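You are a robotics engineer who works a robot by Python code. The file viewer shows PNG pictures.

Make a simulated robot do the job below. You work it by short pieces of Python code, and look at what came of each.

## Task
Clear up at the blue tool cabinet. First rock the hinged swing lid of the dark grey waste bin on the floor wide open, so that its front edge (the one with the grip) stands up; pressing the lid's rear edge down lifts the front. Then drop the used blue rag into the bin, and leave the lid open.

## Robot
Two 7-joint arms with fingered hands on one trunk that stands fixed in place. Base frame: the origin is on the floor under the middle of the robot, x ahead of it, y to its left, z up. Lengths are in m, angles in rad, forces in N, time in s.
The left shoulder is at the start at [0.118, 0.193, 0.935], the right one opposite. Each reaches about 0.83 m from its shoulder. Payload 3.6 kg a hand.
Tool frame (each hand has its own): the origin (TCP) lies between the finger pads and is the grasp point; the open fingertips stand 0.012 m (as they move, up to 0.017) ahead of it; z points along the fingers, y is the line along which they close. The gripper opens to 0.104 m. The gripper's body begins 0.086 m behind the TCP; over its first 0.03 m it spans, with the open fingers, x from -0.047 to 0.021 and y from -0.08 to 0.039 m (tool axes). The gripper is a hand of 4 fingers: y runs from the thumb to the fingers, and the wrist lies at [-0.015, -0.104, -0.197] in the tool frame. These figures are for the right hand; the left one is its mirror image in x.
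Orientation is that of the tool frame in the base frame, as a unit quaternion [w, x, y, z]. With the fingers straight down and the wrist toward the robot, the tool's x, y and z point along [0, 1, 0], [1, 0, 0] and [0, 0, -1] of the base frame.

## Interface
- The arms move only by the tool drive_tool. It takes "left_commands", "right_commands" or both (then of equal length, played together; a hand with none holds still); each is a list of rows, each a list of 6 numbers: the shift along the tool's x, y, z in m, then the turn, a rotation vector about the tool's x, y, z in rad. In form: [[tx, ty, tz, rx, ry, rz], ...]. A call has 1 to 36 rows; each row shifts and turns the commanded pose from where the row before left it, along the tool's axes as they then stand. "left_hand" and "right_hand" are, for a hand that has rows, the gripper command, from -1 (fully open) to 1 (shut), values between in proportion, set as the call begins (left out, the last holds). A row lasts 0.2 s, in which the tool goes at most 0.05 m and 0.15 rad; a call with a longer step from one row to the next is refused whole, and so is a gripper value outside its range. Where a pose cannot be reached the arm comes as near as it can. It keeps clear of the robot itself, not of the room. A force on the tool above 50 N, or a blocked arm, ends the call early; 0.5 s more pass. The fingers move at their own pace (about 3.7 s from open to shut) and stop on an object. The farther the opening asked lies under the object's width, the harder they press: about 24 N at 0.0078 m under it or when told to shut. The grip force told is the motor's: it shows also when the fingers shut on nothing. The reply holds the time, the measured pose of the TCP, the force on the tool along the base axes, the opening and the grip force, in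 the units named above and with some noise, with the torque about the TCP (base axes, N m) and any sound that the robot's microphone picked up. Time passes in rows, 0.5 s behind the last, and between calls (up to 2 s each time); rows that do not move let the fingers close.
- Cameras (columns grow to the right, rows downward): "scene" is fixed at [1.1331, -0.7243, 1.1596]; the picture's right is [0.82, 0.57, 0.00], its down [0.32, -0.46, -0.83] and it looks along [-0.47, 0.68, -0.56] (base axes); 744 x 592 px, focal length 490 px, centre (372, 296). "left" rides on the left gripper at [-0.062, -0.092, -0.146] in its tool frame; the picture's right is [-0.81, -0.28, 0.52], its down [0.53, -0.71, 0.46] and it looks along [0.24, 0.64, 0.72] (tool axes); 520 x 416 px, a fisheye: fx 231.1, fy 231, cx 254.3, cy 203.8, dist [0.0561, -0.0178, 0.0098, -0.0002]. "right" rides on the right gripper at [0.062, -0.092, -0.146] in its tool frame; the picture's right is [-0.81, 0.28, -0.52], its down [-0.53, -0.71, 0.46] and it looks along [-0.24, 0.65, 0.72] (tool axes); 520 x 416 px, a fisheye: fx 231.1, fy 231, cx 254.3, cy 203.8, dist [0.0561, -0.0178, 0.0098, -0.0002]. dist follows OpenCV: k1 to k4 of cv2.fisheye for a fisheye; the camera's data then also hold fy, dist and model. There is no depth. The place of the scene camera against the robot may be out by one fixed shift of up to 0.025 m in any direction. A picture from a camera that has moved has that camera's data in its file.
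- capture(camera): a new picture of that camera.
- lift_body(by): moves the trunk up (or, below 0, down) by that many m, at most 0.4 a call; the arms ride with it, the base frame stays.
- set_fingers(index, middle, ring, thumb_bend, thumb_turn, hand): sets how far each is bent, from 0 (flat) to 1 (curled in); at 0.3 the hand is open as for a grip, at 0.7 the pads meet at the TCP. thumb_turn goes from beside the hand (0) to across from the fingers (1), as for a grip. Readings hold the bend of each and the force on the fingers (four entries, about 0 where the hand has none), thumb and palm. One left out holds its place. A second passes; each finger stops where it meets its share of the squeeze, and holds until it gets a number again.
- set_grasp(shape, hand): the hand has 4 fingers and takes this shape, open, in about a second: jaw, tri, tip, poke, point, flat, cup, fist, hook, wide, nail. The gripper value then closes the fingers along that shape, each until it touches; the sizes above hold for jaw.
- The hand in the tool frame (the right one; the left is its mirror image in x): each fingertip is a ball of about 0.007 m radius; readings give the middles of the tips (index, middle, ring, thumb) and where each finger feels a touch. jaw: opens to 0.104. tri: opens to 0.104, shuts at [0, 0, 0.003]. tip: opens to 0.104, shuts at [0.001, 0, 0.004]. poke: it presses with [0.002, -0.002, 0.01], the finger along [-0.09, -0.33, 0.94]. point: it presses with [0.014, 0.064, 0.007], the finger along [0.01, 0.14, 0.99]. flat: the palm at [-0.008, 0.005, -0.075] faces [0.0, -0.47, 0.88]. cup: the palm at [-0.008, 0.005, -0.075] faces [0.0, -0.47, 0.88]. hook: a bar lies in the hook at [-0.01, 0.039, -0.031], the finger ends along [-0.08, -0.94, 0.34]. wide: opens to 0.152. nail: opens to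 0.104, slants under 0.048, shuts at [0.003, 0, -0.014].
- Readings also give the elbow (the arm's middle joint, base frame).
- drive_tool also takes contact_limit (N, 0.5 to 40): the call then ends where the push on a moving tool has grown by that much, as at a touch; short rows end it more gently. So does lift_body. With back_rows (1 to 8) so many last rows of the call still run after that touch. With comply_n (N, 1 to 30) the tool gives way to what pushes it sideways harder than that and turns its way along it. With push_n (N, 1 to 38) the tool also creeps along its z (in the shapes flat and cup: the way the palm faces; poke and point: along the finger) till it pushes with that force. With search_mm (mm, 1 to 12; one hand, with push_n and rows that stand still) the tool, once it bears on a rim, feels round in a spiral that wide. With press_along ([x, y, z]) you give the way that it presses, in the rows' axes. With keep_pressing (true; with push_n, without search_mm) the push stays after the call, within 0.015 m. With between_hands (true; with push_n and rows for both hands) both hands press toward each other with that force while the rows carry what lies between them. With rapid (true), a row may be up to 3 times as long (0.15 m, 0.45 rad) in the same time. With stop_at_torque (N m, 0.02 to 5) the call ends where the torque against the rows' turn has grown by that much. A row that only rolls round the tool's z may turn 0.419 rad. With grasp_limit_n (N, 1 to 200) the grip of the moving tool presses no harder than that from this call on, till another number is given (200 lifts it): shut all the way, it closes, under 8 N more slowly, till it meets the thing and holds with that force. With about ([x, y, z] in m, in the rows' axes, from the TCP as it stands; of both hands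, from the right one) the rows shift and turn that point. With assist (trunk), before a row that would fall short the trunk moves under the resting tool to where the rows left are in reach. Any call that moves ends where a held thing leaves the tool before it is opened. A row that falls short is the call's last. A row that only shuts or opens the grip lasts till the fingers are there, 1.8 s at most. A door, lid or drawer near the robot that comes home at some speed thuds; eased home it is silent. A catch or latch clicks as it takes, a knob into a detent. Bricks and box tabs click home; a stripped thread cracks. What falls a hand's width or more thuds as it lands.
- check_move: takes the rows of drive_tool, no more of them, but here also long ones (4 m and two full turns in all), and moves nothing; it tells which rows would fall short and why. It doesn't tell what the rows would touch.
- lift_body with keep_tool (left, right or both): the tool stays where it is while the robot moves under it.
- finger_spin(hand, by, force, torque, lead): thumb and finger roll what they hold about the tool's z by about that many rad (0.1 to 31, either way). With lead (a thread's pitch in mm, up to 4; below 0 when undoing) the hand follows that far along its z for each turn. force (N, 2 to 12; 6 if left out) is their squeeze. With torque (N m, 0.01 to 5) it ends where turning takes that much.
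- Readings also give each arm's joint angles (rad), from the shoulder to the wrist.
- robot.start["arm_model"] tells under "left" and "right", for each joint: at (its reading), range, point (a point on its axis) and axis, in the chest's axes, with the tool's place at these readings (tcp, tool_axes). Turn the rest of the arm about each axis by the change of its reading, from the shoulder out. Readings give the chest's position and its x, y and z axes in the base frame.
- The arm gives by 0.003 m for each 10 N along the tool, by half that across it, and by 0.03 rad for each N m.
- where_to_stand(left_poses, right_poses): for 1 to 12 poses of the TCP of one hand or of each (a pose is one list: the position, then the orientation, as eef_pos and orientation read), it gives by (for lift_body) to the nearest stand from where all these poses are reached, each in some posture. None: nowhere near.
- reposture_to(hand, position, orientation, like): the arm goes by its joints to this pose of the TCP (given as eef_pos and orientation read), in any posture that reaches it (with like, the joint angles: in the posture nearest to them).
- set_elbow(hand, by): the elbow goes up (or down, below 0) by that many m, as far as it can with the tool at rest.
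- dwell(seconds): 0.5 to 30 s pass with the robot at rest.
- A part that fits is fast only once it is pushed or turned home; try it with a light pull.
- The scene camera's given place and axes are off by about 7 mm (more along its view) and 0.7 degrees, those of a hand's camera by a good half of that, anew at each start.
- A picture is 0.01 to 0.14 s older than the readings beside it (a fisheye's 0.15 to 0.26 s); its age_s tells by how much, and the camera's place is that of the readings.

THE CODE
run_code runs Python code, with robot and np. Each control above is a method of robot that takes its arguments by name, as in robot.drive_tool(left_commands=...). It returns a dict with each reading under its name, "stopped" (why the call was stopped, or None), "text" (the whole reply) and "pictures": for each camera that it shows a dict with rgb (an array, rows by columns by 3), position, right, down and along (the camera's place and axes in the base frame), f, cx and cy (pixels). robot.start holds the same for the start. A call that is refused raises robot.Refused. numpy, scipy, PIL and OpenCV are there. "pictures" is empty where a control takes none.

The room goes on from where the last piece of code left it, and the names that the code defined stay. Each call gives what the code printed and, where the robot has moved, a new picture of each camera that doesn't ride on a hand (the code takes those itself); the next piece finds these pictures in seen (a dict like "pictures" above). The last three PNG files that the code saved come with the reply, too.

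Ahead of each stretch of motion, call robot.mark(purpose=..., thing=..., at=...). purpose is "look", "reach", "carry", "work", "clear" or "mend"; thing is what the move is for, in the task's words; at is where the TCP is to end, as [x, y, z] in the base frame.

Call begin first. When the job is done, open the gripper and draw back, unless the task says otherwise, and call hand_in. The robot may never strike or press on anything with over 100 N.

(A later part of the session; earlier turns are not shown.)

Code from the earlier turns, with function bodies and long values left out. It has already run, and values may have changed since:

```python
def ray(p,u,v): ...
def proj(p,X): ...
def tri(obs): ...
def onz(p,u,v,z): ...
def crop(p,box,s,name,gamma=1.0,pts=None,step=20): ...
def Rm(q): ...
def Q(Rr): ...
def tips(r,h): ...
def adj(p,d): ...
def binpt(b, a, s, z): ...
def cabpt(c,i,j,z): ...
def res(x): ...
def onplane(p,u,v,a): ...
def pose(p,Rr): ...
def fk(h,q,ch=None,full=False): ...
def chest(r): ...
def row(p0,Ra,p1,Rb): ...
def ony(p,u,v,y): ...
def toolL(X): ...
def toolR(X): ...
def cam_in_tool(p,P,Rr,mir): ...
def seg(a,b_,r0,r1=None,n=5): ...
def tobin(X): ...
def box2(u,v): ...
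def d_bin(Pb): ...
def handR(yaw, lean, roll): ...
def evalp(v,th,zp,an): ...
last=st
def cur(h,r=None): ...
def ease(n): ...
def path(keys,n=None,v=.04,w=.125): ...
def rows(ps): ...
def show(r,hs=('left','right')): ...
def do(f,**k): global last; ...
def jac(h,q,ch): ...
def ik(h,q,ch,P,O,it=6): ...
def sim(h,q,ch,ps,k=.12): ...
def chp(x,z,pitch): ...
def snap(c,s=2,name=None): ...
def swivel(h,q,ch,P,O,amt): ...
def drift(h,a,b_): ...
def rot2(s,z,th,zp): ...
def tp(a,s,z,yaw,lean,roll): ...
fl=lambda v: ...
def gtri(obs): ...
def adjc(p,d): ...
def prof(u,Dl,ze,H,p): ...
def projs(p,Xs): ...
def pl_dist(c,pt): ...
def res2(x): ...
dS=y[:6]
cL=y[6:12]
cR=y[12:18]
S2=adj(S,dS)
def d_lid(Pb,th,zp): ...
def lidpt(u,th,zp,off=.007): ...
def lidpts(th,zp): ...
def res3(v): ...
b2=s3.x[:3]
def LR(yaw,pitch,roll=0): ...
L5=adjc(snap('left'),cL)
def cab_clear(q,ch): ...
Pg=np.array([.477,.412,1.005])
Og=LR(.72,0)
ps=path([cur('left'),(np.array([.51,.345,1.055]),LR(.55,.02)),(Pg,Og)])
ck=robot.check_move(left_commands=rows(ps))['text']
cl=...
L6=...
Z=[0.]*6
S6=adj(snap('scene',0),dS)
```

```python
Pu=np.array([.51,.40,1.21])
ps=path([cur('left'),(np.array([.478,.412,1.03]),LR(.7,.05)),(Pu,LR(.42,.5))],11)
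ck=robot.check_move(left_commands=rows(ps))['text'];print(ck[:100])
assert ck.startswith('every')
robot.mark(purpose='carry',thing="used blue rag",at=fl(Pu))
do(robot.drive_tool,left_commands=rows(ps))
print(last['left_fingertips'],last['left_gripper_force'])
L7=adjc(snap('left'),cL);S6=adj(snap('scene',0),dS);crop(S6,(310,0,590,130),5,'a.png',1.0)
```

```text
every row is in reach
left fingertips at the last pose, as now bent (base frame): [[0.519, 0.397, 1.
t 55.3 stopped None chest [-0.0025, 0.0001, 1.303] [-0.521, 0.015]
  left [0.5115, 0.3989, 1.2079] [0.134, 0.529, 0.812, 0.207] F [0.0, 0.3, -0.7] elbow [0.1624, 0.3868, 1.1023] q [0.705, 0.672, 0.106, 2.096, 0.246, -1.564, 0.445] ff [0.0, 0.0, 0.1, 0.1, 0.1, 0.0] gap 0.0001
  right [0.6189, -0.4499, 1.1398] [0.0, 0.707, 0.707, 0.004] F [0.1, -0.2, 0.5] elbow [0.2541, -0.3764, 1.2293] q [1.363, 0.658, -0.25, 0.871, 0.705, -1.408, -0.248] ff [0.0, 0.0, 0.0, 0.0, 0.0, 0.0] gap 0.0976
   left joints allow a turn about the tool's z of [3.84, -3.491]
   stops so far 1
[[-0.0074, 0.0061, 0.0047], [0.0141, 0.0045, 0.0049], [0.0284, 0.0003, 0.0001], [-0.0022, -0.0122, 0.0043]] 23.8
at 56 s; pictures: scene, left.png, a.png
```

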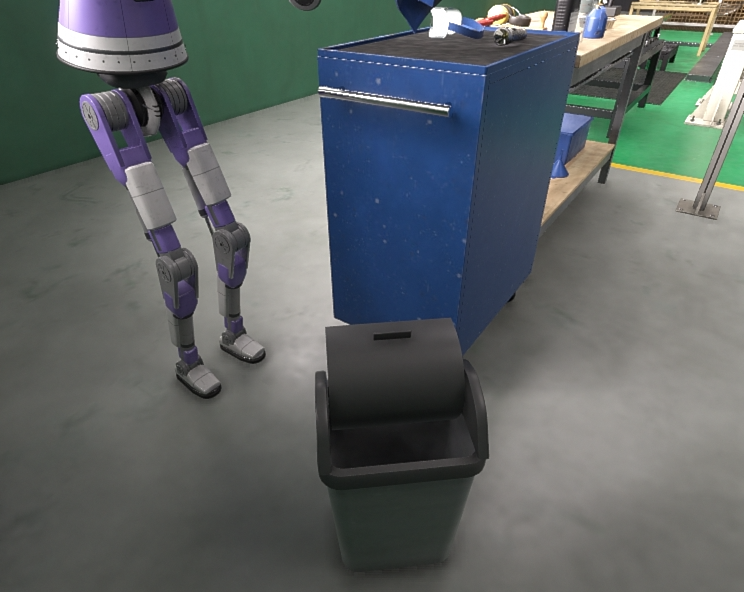

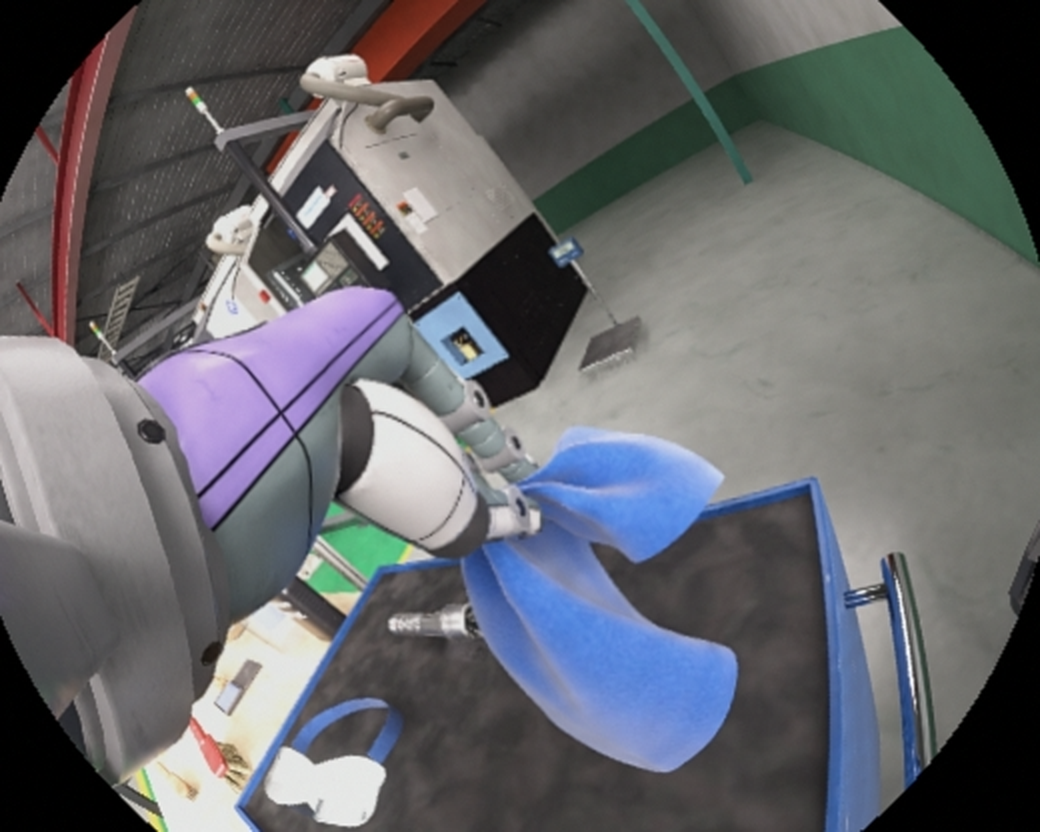

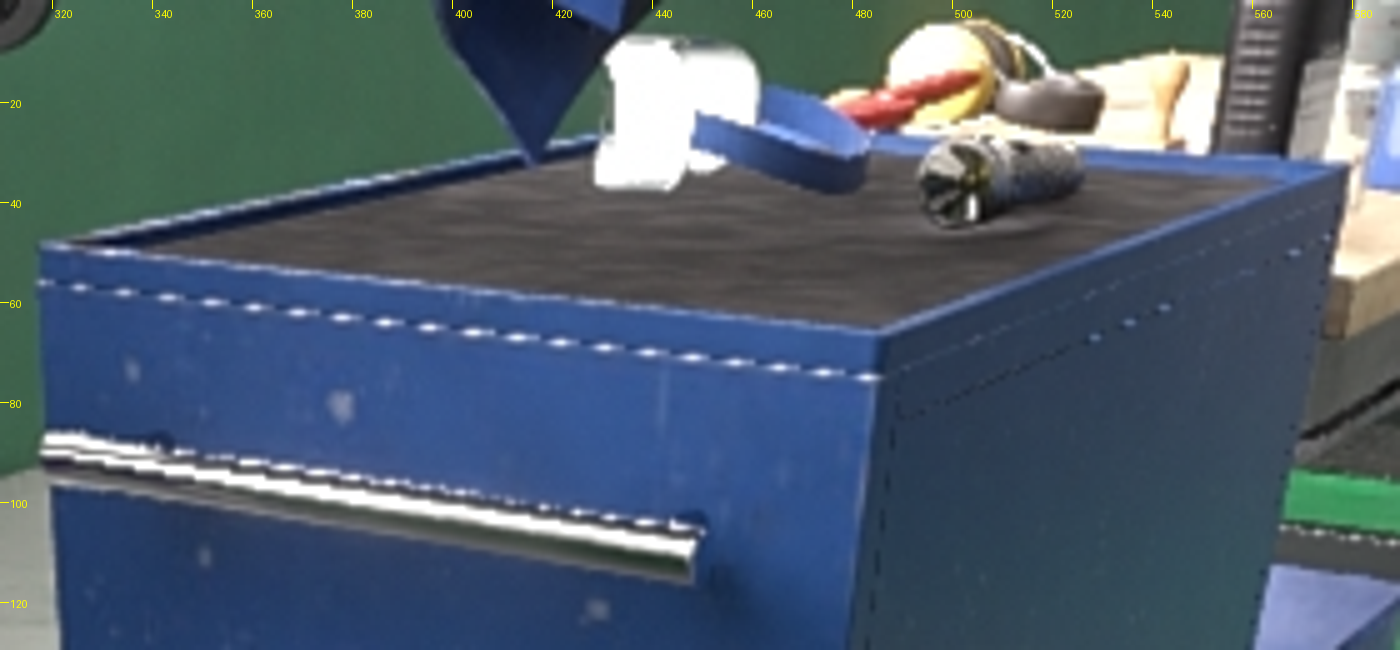

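```python
Pc=np.array([.70,-.18,1.30]);Oc=LR(-.65,.75)
ps=path([cur('left'),(np.array([.635,.12,1.26]),LR(-.12,.65)),(Pc,Oc)],v=.038)
ck=robot.check_move(left_commands=rows(ps))['text'];print(len(ps),ck[:300])
assert ck.startswith('every')
robot.mark(purpose='carry',thing="used blue rag",at=fl(Pc))
do(robot.drive_tool,left_commands=rows(ps))
print(last['left_fingertips'],last['left_gripper_force'])
L7=adjc(snap('left'),cL);R7=adjc(snap('right'),cR)
CH=np.array([[.7902,.1485,.8305],[.9046,.1171,.762],[.9475,.103,.7215],[.9863,.0921,.68],[1.3035,-.003,.182]])
def chz(z): return chp(np.interp(z,CH[:,0],CH[:,1]),z,np.interp(z,CH[:,0],CH[:,2]))
zs=np.linspace(1.303,.785,14);chs=[chz(z) for z in zs]
qs=sim('left',last['left_joint angles'],chs,[(Pc+[0,0,z-1.303],Oc) for z in zs],0)
for z,q,c in zip(zs,qs,chs):print(round(z-1.303,2),fk('left',q,c,True)[2][3],cab_clear(q,c),q)
```

```text
19 every row is in reach
left fingertips at the last pose, as now bent (base frame): [[0.703, -0.188, 1.3], [0.712, -0.175, 1.299], [0.718, -0.155, 1.3], [0.695, -0.176, 1.288]]
t 62.6 stopped None chest [-0.0026, 0.0003, 1.3031] [-0.521, 0.015]
  left [0.6999, -0.1806, 1.3023] [0.329, 0.833, 0.415, 0.162] F [0.6, -0.3, 0.1] elbow [0.3249, 0.1323, 1.2886] q [1.674, -0.117, -0.977, 0.768, 0.813, -0.531, 0.237] ff [0.1, 0.1, 0.0, 0.0, 0.1, 0.0] gap 0.0001
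  right [0.6189, -0.4499, 1.1399] [0.0, 0.707, 0.707, 0.004] F [-0.5, -0.2, -0.1] elbow [0.2541, -0.3764, 1.2293] q [1.363, 0.658, -0.25, 0.871, 0.705, -1.408, -0.25] ff [0.0, 0.0, 0.0, 0.0, 0.0, 0.0] gap 0.0976
   left joints allow a turn about the tool's z of [0.0, -1.047]
   stops so far 1
[[-0.0069, 0.0072, 0.0059], [0.0135, 0.0019, 0.0047], [0.0284, 0.0003, 0.0001], [-0.0063, -0.012, 0.0048]] 24.3
0.0 [0.3243 0.1325 1.2909] 0.303 [ 1.6732 -0.1155 -0.978   0.7631  0.8315 -0.5262  0.2163]
-0.04 [0.3375 0.1432 1.241 ] 0.257 [ 1.7074 -0.0811 -0.9737  0.8756  0.7478 -0.576   0.3054]
-0.08 [0.3497 0.1512 1.1918] 0.212 [ 1.743  -0.0558 -0.9616  0.9714  0.6829 -0.6254  0.3663]
-0.12 [0.3613 0.1574 1.143 ] 0.169 [ 1.78   -0.0367 -0.9471  1.0562  0.631  -0.6734  0.4105]
-0.16 [0.3724 0.1623 1.0947] 0.132 [ 1.8181 -0.022  -0.9319  1.1331  0.5881 -0.72    0.4442]
-0.2 [0.3831 0.166  1.0468] 0.101 [ 1.8573 -0.0108 -0.9169  1.2036  0.5519 -0.7651  0.4702]
-0.24 [0.3936 0.1689 0.9993] 0.063 [ 1.8974 -0.0025 -0.9023  1.2691  0.5206 -0.8091  0.4909]
-0.28 [0.4038 0.1709 0.952 ] 0.027 [ 1.9384  0.0032 -0.8882  1.3305  0.4928 -0.8519  0.5075]
-0.32 [0.4138 0.1723 0.9051] 0.008 [ 1.9791  0.0069 -0.8749  1.3883  0.4679 -0.8935  0.521 ]
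-0.36 [0.4235 0.1736 0.8593] 0.002 [ 2.0034  0.0106 -0.8663  1.4418  0.4466 -0.9315  0.5355]
-0.4 [0.4348 0.175  0.8133] 0.007 [ 2.0221  0.0145 -0.8596  1.5016  0.4243 -0.9741  0.5527]
-0.44 [0.4443 0.1759 0.7688] 0.029 [ 2.0316  0.0174 -0.8562  1.5499  0.4071 -1.0088  0.5673]
-0.48 [0.4538 0.1766 0.7246] 0.057 [ 2.0417  0.0192 -0.8532  1.5965  0.391  -1.0433  0.5807]
-0.52 [0.462  0.1768 0.6811] 0.064 [ 2.0511  0.0198 -0.8509  1.6356  0.3776 -1.073   0.5916]
at 63 s; pictures: scene, left.png, right.png
```

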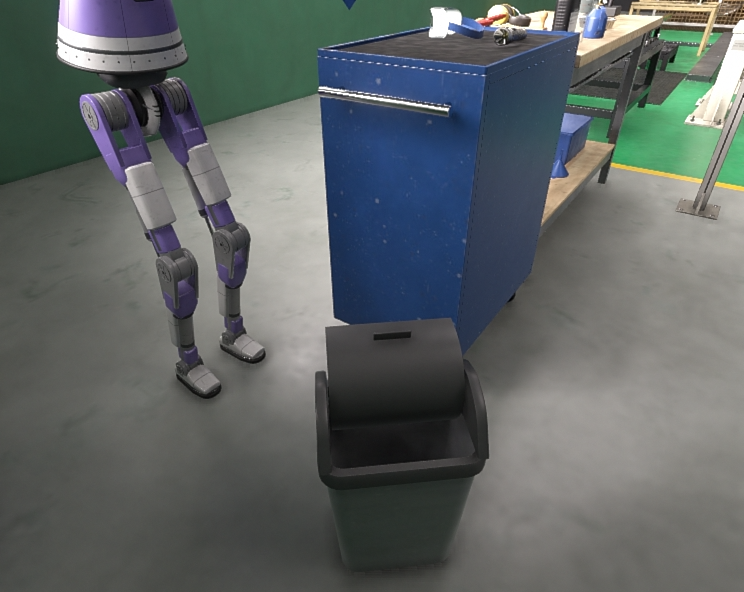

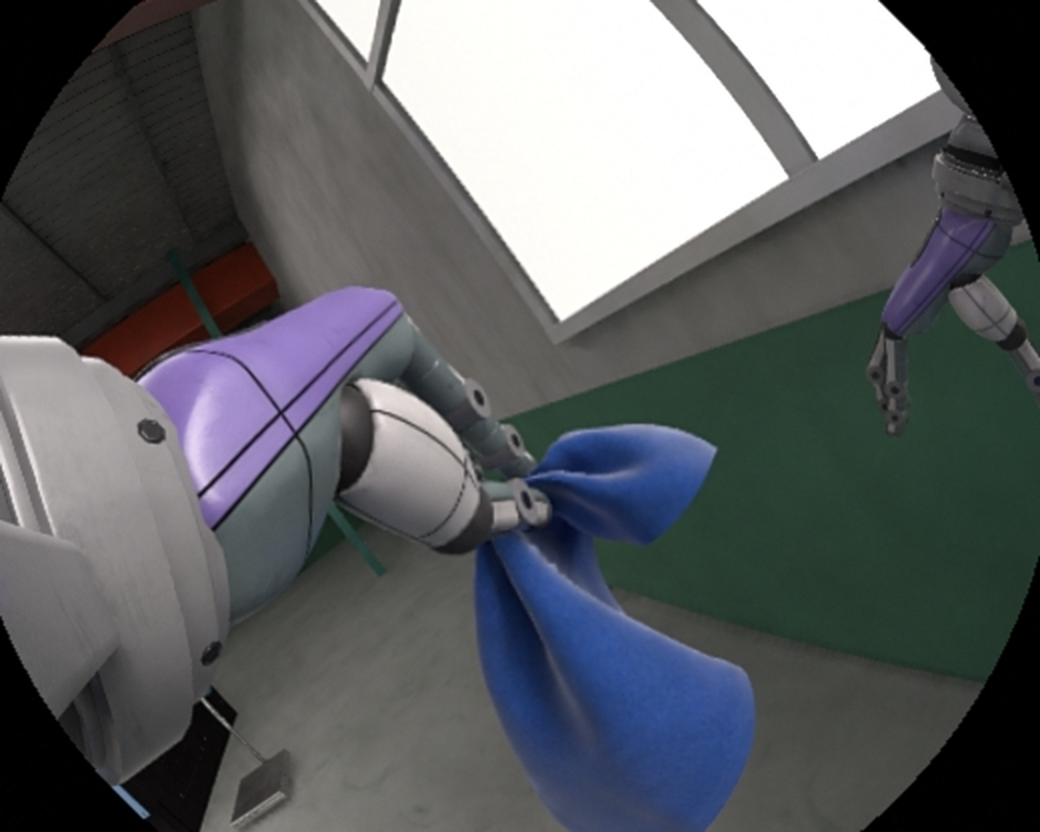

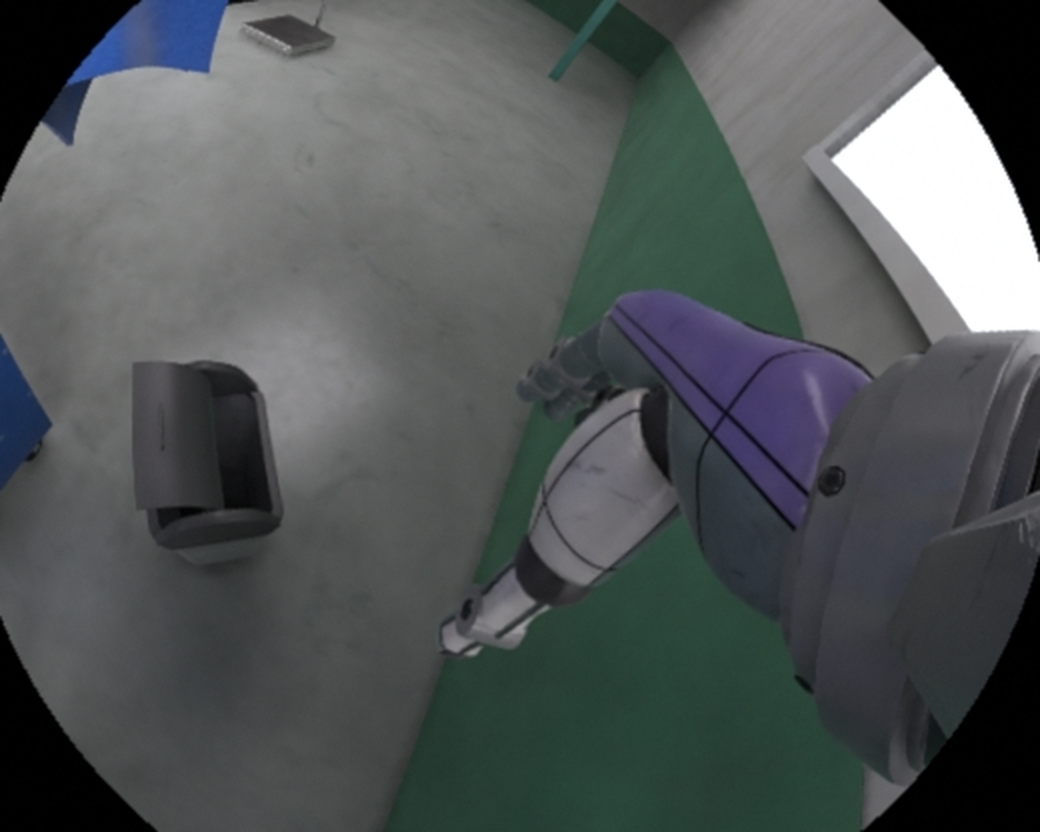

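```python
print('bar end',tri([(L6,442,149),(L5,215,329),(S2,449,111)]))
robot.mark(purpose='carry',thing="used blue rag",at=fl(Pc-[0,0,.515]))
do(robot.lift_body,by=-0.23)
z0_=last['chest position'][2];zs=np.linspace(z0_,.785,10);chs=[chz(z) for z in zs]
qs=sim('left',last['left_joint angles'],chs,[(cur('left')[0]+[0,0,z-z0_],Oc) for z in zs],0)
cl=[cab_clear(q,c) for q,c in zip(qs,chs)];print(np.array(cl))
if min(cl)>.03 and not last['stopped']:
    do(robot.lift_body,by=-0.285)
print(last['left_fingertips'],last['left_gripper_force'])
L8=adjc(snap('left'),cL);R8=adjc(snap('right'),cR);S8=adj(snap('scene'),dS)
```

```text
bar end (array([0.6618, 0.2585, 0.8854]), [array([1.6, 1.3]), array([0.3, 1.1]), array([ 1.9, -0.7])])
t 66.8 stopped None chest [0.0722, -0.0004, 1.0732] [-0.291, 0.245]
  left [0.7006, -0.1773, 1.0716] [0.325, 0.833, 0.417, 0.163] F [1.1, -0.3, -0.6] elbow [0.3782, 0.1269, 0.9691] q [1.791, -0.166, -0.586, 1.283, 0.386, -0.934, 0.211] ff [0.0, 0.1, 0.0, 0.0, 0.0, 0.0] gap 0.0001
  right [0.619, -0.4483, 0.9109] [-0.003, 0.707, 0.707, 0.0] F [0.1, -0.3, -0.6] elbow [0.2809, -0.4095, 0.9449] q [1.506, 0.778, -0.068, 1.328, 0.771, -1.609, -0.119] ff [0.0, 0.1, 0.0, 0.0, 0.0, 0.0] gap 0.0976
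   stops so far 1
[0.075 0.055 0.041 0.032 0.031 0.04  0.048 0.066 0.076 0.075]
t 71.1 stopped None chest [0.1486, 0.0008, 0.7917] [-0.006, 0.53]
  left [0.7022, -0.1775, 0.7849] [0.327, 0.835, 0.413, 0.161] F [-0.6, -0.4, 0.1] elbow [0.4229, 0.0963, 0.6313] q [1.812, -0.265, -0.497, 1.635, 0.213, -1.185, 0.164] ff [0.1, 0.1, 0.1, 0.0, 0.1, 0.0] gap 0.0001
  right [0.6171, -0.4499, 0.6247] [-0.004, 0.707, 0.707, 0.0] F [-0.7, 0.1, -0.2] elbow [0.2856, -0.4468, 0.646] q [1.429, 0.958, 0.079, 1.658, 0.965, -1.641, 0.03] ff [0.0, 0.0, 0.1, 0.0, 0.0, 0.0] gap 0.0976
   stops so far 1
[[-0.0071, 0.0078, 0.0066], [0.0135, 0.0019, 0.0047], [0.0284, 0.0003, 0.0001], [-0.0063, -0.012, 0.0048]] 23.5
at 72 s; pictures: scene, left.png, right.png, scene.png
```

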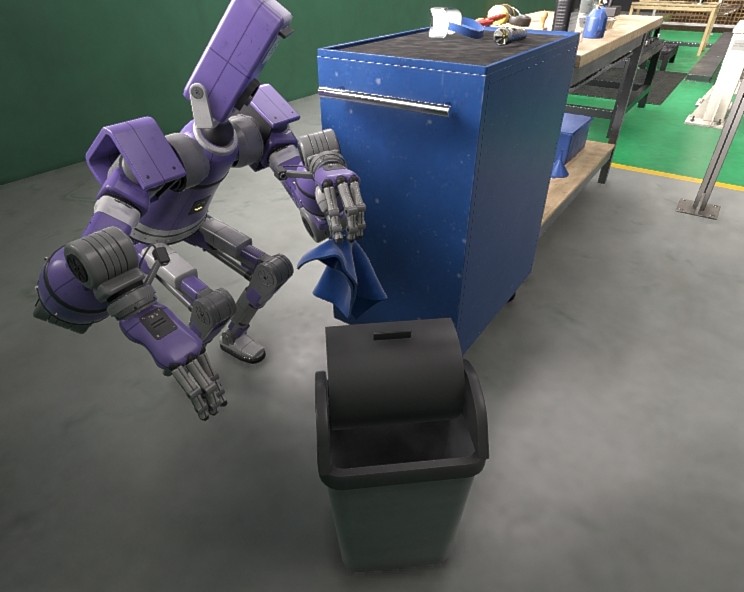

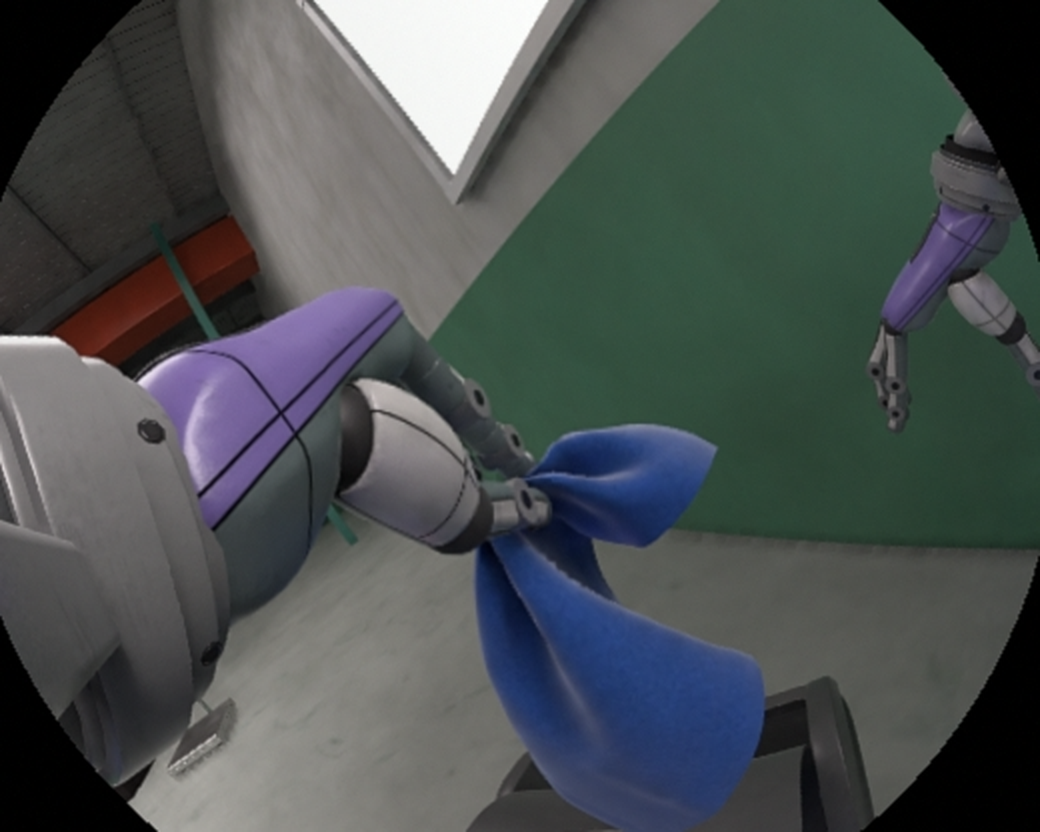

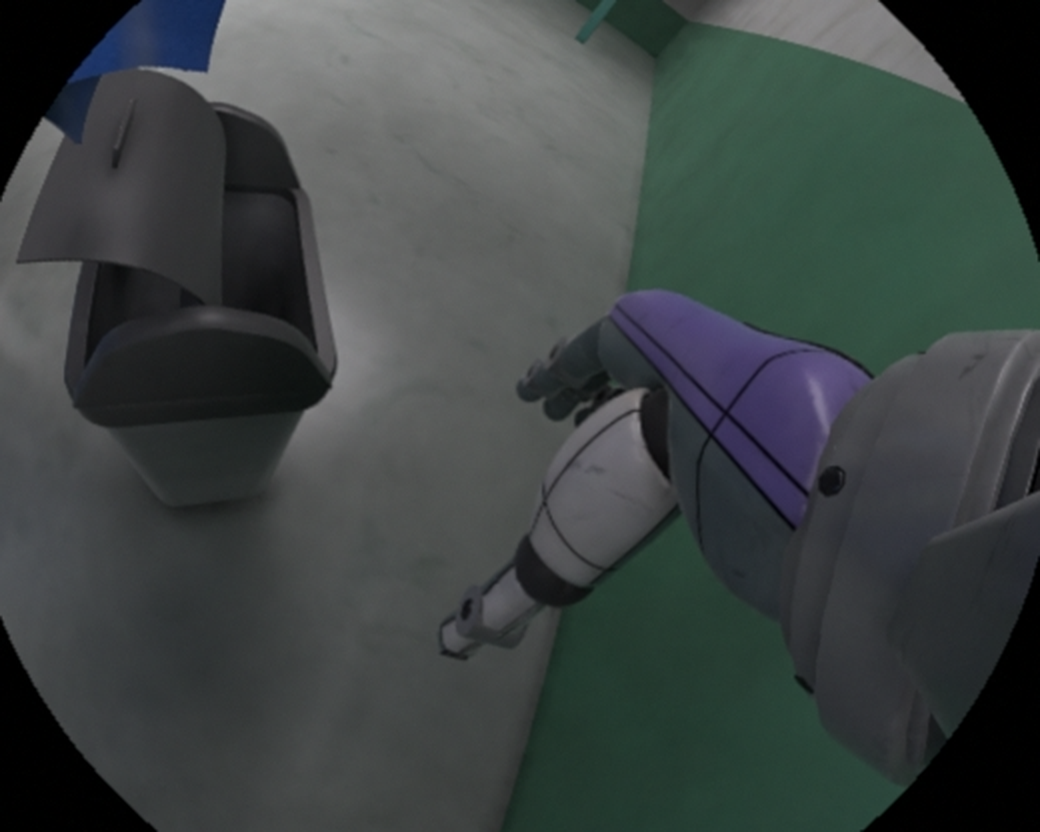

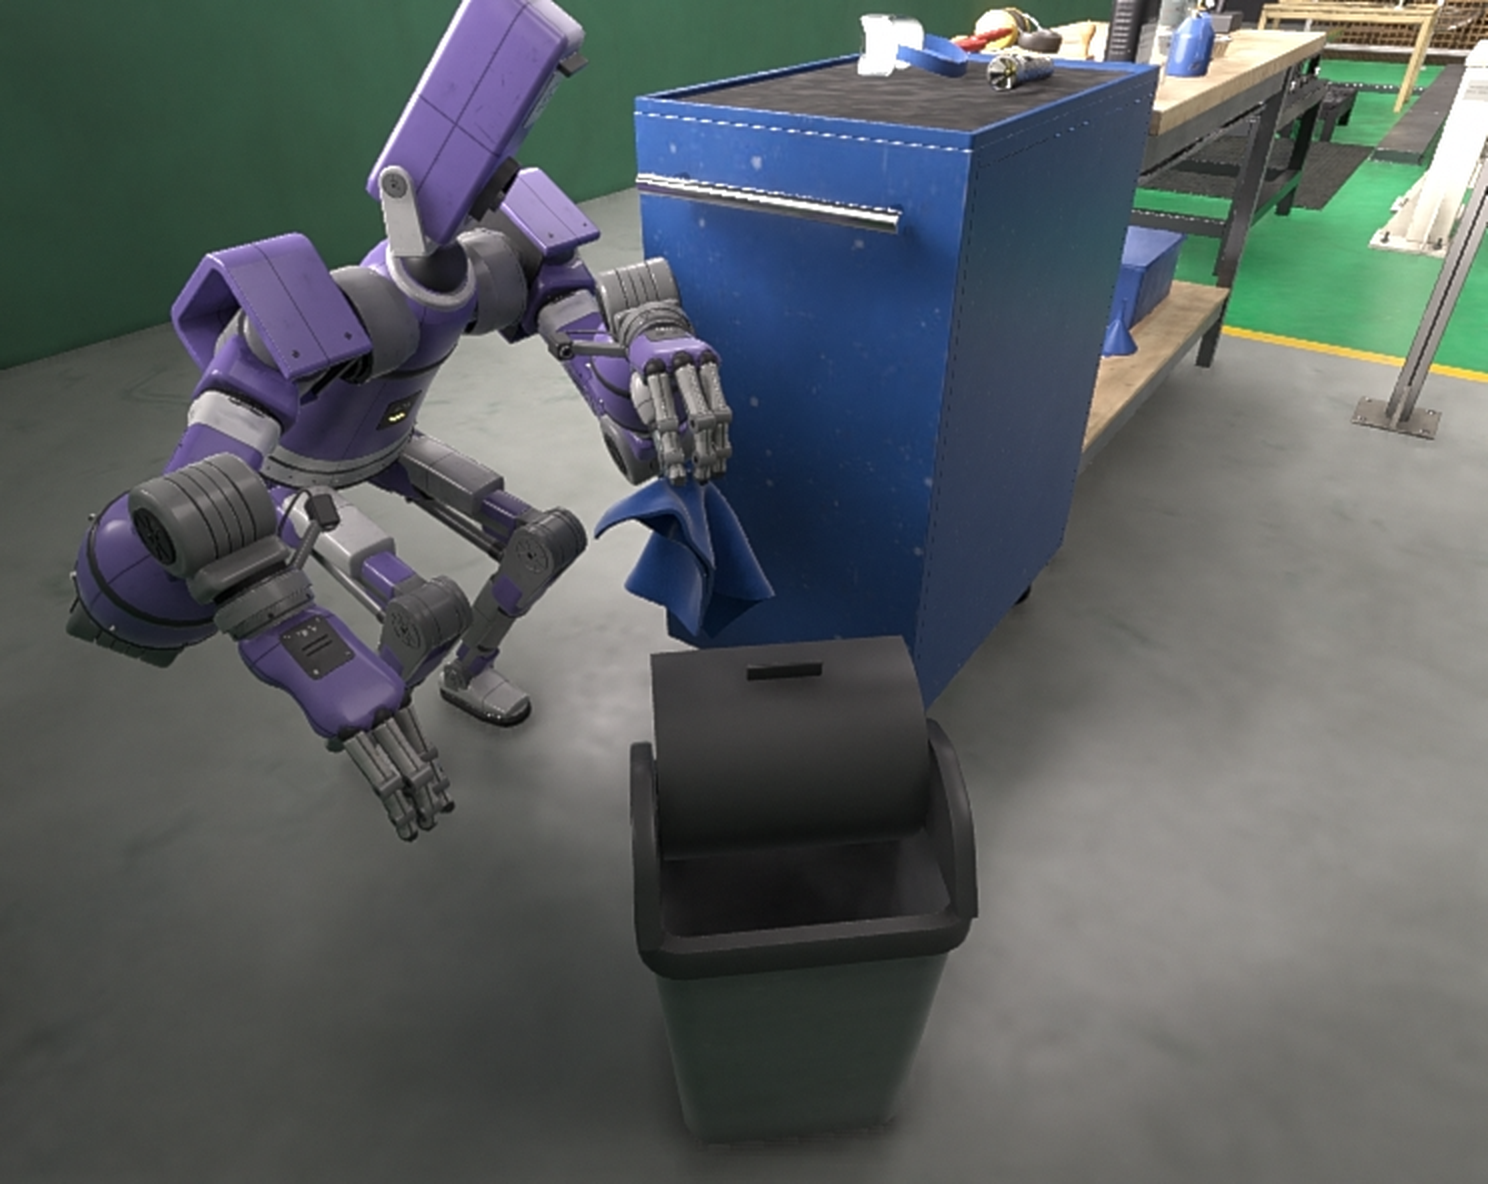

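```python
b=b2;ax=np.array([np.cos(b[2]),np.sin(b[2]),0]); rr=np.array([ax[1],-ax[0],0]); C0=np.array([b[0],b[1],0])
T=tobin(cur('left')[0])[0];print(T)
for n,o in[('tip',[(S8,355,319),(R8,40,72)]),('rear corner',[(S8,349.5,311),(R8,103,35.5)]),('flap',[(S8,297,270),(L8,359,224)]),('lobe',[(S8,312,293),(L8,380,335)])]:
    X,e=gtri(o);print(n,X-T,e)
crop(S8,(285,220,400,335),8,'a.png',.6,None,10);crop(R8,(10,0,190,260),4,'b.png',.6)
```

```text
[-0.0902 -0.04    0.7849]
tip [ 0.0195 -0.0474 -0.2036] [array([ 0.1, -0.5]), array([0.3, 0.6])]
rear corner [ 0.0042  0.0281 -0.1354] [array([-0.8,  2.8]), array([-1.8, -4. ])]
flap [-0.0736  0.0328 -0.0388] [array([ 1. , -0.1]), array([ 1.6, -0.9])]
lobe [-0.0549 -0.0166 -0.1172] [array([ 1.2, -0.3]), array([ 2.5, -0.9])]
at 72 s; pictures: a.png, b.png
```

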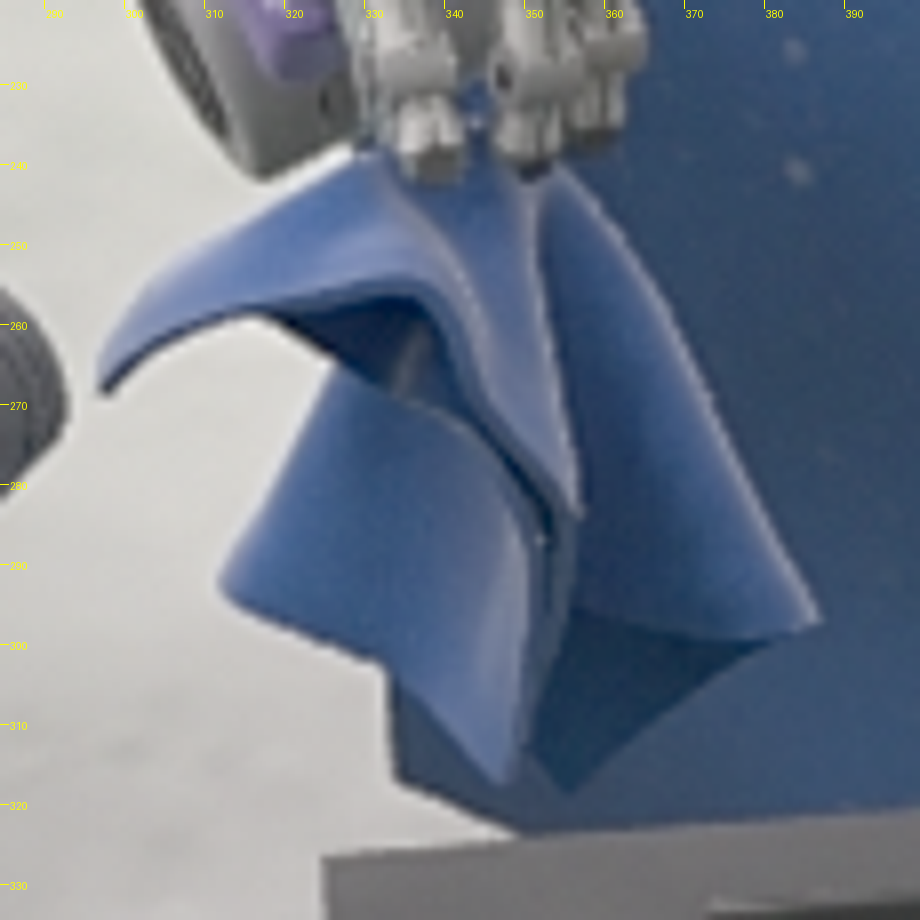

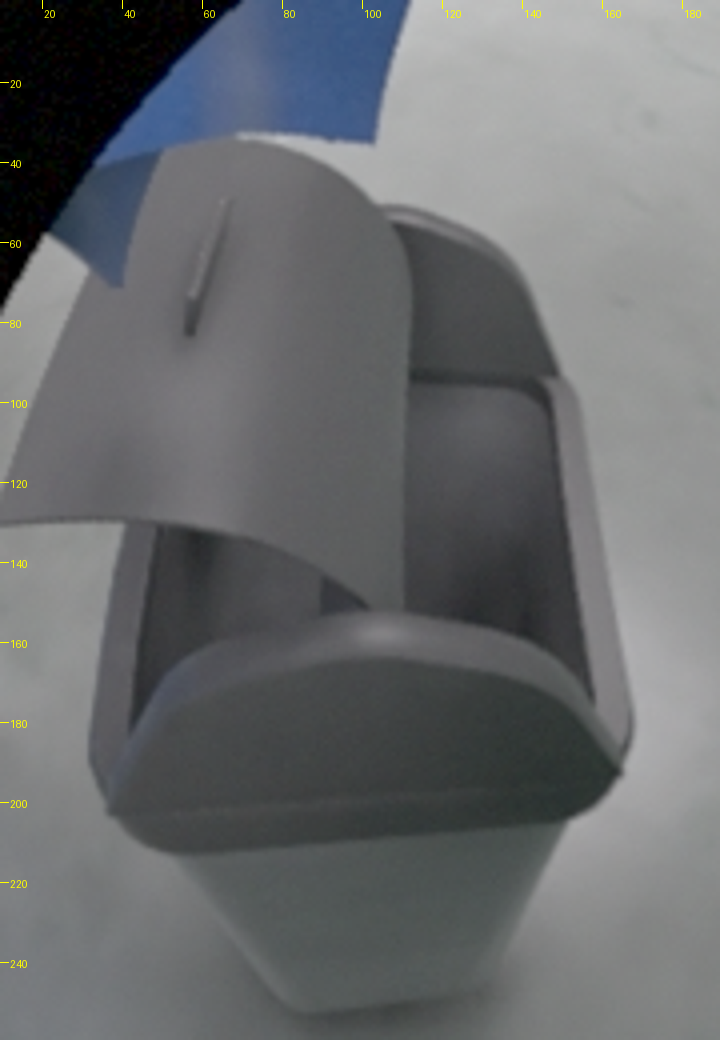

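```python
ks=[cur('left'),(binpt(b,-.03,.058,.755),LR(-.63,.78)),(binpt(b,-.015,.078,.68),LR(-.62,.78)),(binpt(b,-.015,.067,.565),LR(-.6,.76))]
ps=path(ks,12)
ck=robot.check_move(left_commands=rows(ps))['text'];print(ck[:300])
assert ck.startswith('every')
robot.mark(purpose='carry',thing="used blue rag into the waste bin",at=fl(ks[-1][0]))
do(robot.drive_tool,left_commands=rows(ps))
L9=adjc(snap('left'),cL);R9=adjc(snap('right',0),cR);S9=adj(snap('scene',0),dS)
crop(S9,(280,260,520,520),4,'a.png',.6);crop(R9,(10,0,190,260),4,'b.png',.6)
```

```text
every row is in reach
left fingertips at the last pose, as now bent (base frame): [[0.833, -0.22, 0.566], [0.84, -0.201, 0.564], [0.845, -0.186, 0.565], [0.821, -0.211, 0.555]]
t 77.5 stopped None chest [0.1486, 0.0008, 0.7915] [-0.006, 0.53]
  left [0.8284, -0.2103, 0.5657] [0.329, 0.82, 0.435, 0.174] F [-0.5, -0.5, -0.8] elbow [0.4435, 0.1115, 0.6703] q [2.016, -0.176, -1.262, 0.677, -0.126, -0.232, 1.199] ff [0.1, 0.0, 0.0, 0.1, 0.0, 0.0] gap 0.0001
  right [0.6173, -0.4498, 0.6242] [-0.004, 0.707, 0.707, 0.0] F [0.3, -0.2, -0.2] elbow [0.2856, -0.4468, 0.646] q [1.428, 0.956, 0.079, 1.658, 0.965, -1.641, 0.03] ff [0.0, 0.0, 0.0, 0.0, 0.1, 0.0] gap 0.0976
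   left joints allow a turn about the tool's z of [0.524, -0.698]
   stops so far 1
at 78 s; pictures: scene, left.png, a.png, b.png
```

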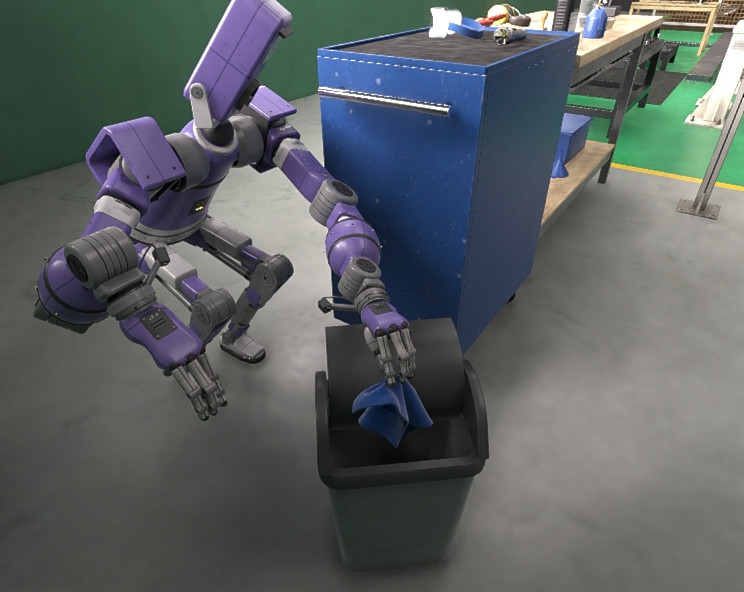

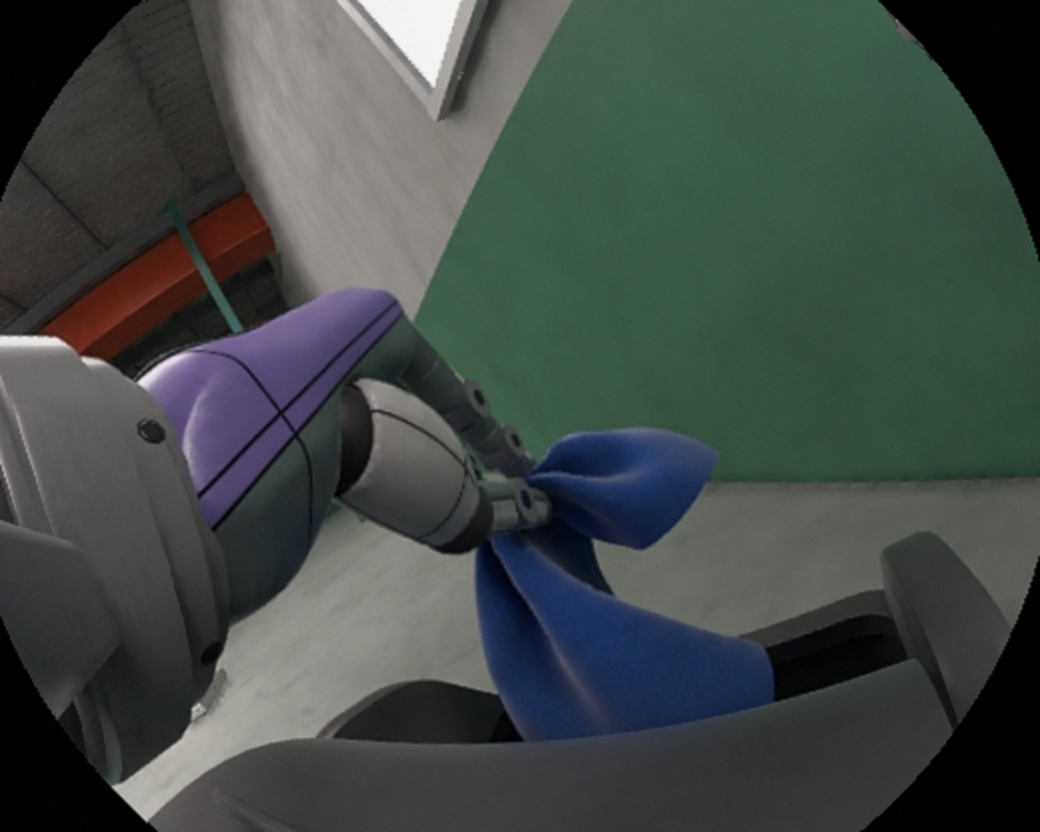

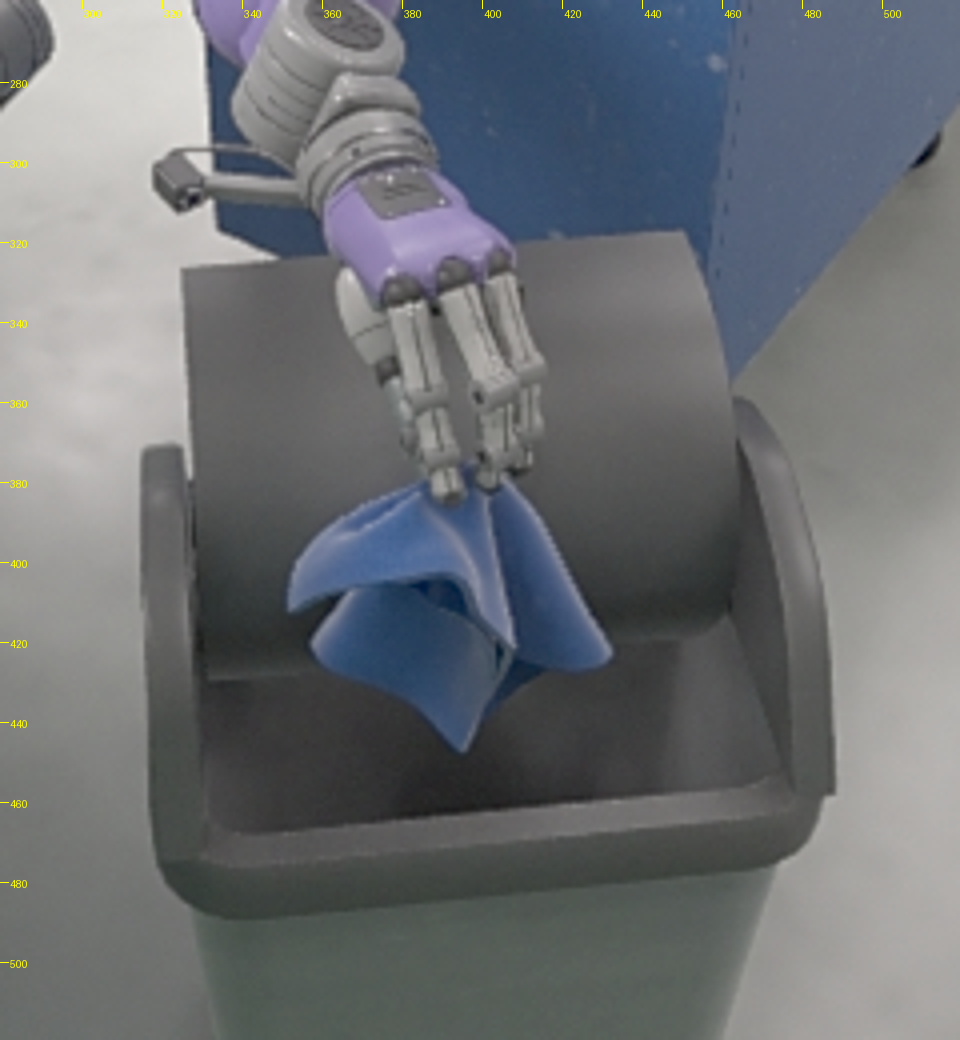

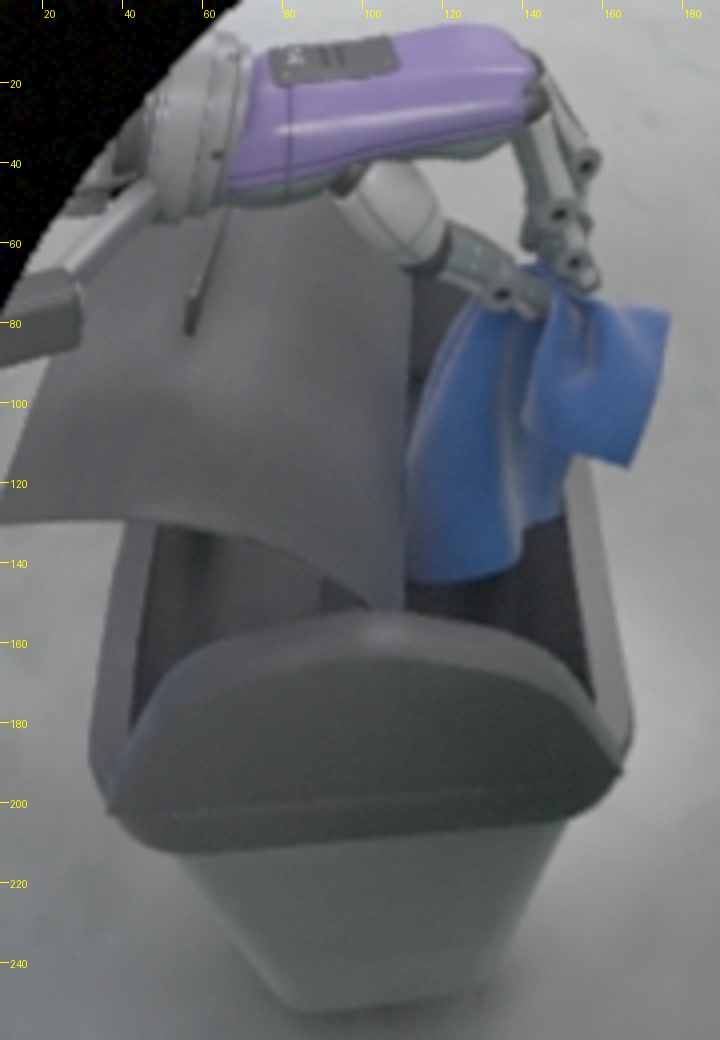

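```python
robot.mark(purpose='clear',thing="used blue rag",at=last['left_eef_pos'])
do(robot.drive_tool,left_commands=[Z],left_hand=-1)
L9=adjc(snap('left'),cL);R9=adjc(snap('right',0),cR);S9=adj(snap('scene',0),dS)
crop(S9,(280,260,520,590),3,'a.png',.6);crop(R9,(10,0,190,260),4,'b.png',.6)
```

```text
t 79.5 stopped None chest [0.1486, 0.0008, 0.7915] [-0.006, 0.53]
  left [0.8284, -0.2103, 0.5662] [0.329, 0.82, 0.435, 0.175] F [0.2, 0.6, 0.2] elbow [0.4435, 0.1115, 0.6703] q [2.018, -0.175, -1.262, 0.677, -0.122, -0.232, 1.196] ff [0.1, 0.1, 0.0, 0.0, 0.1, 0.0] gap 0.1012
  right [0.6173, -0.4498, 0.6244] [-0.004, 0.707, 0.707, 0.0] F [-0.5, -1.5, -0.3] elbow [0.2856, -0.4468, 0.646] q [1.428, 0.956, 0.079, 1.658, 0.965, -1.641, 0.03] ff [0.1, 0.0, 0.0, 0.1, 0.0, 0.0] gap 0.0976
   left_mean force [-0.01, -0.1, 0.05]
   right_mean force [0.11, -0.12, 0.17]
   left joints allow a turn about the tool's z of [0.524, -0.698]
   stops so far 1
at 80 s; pictures: scene, left.png, a.png, b.png
```

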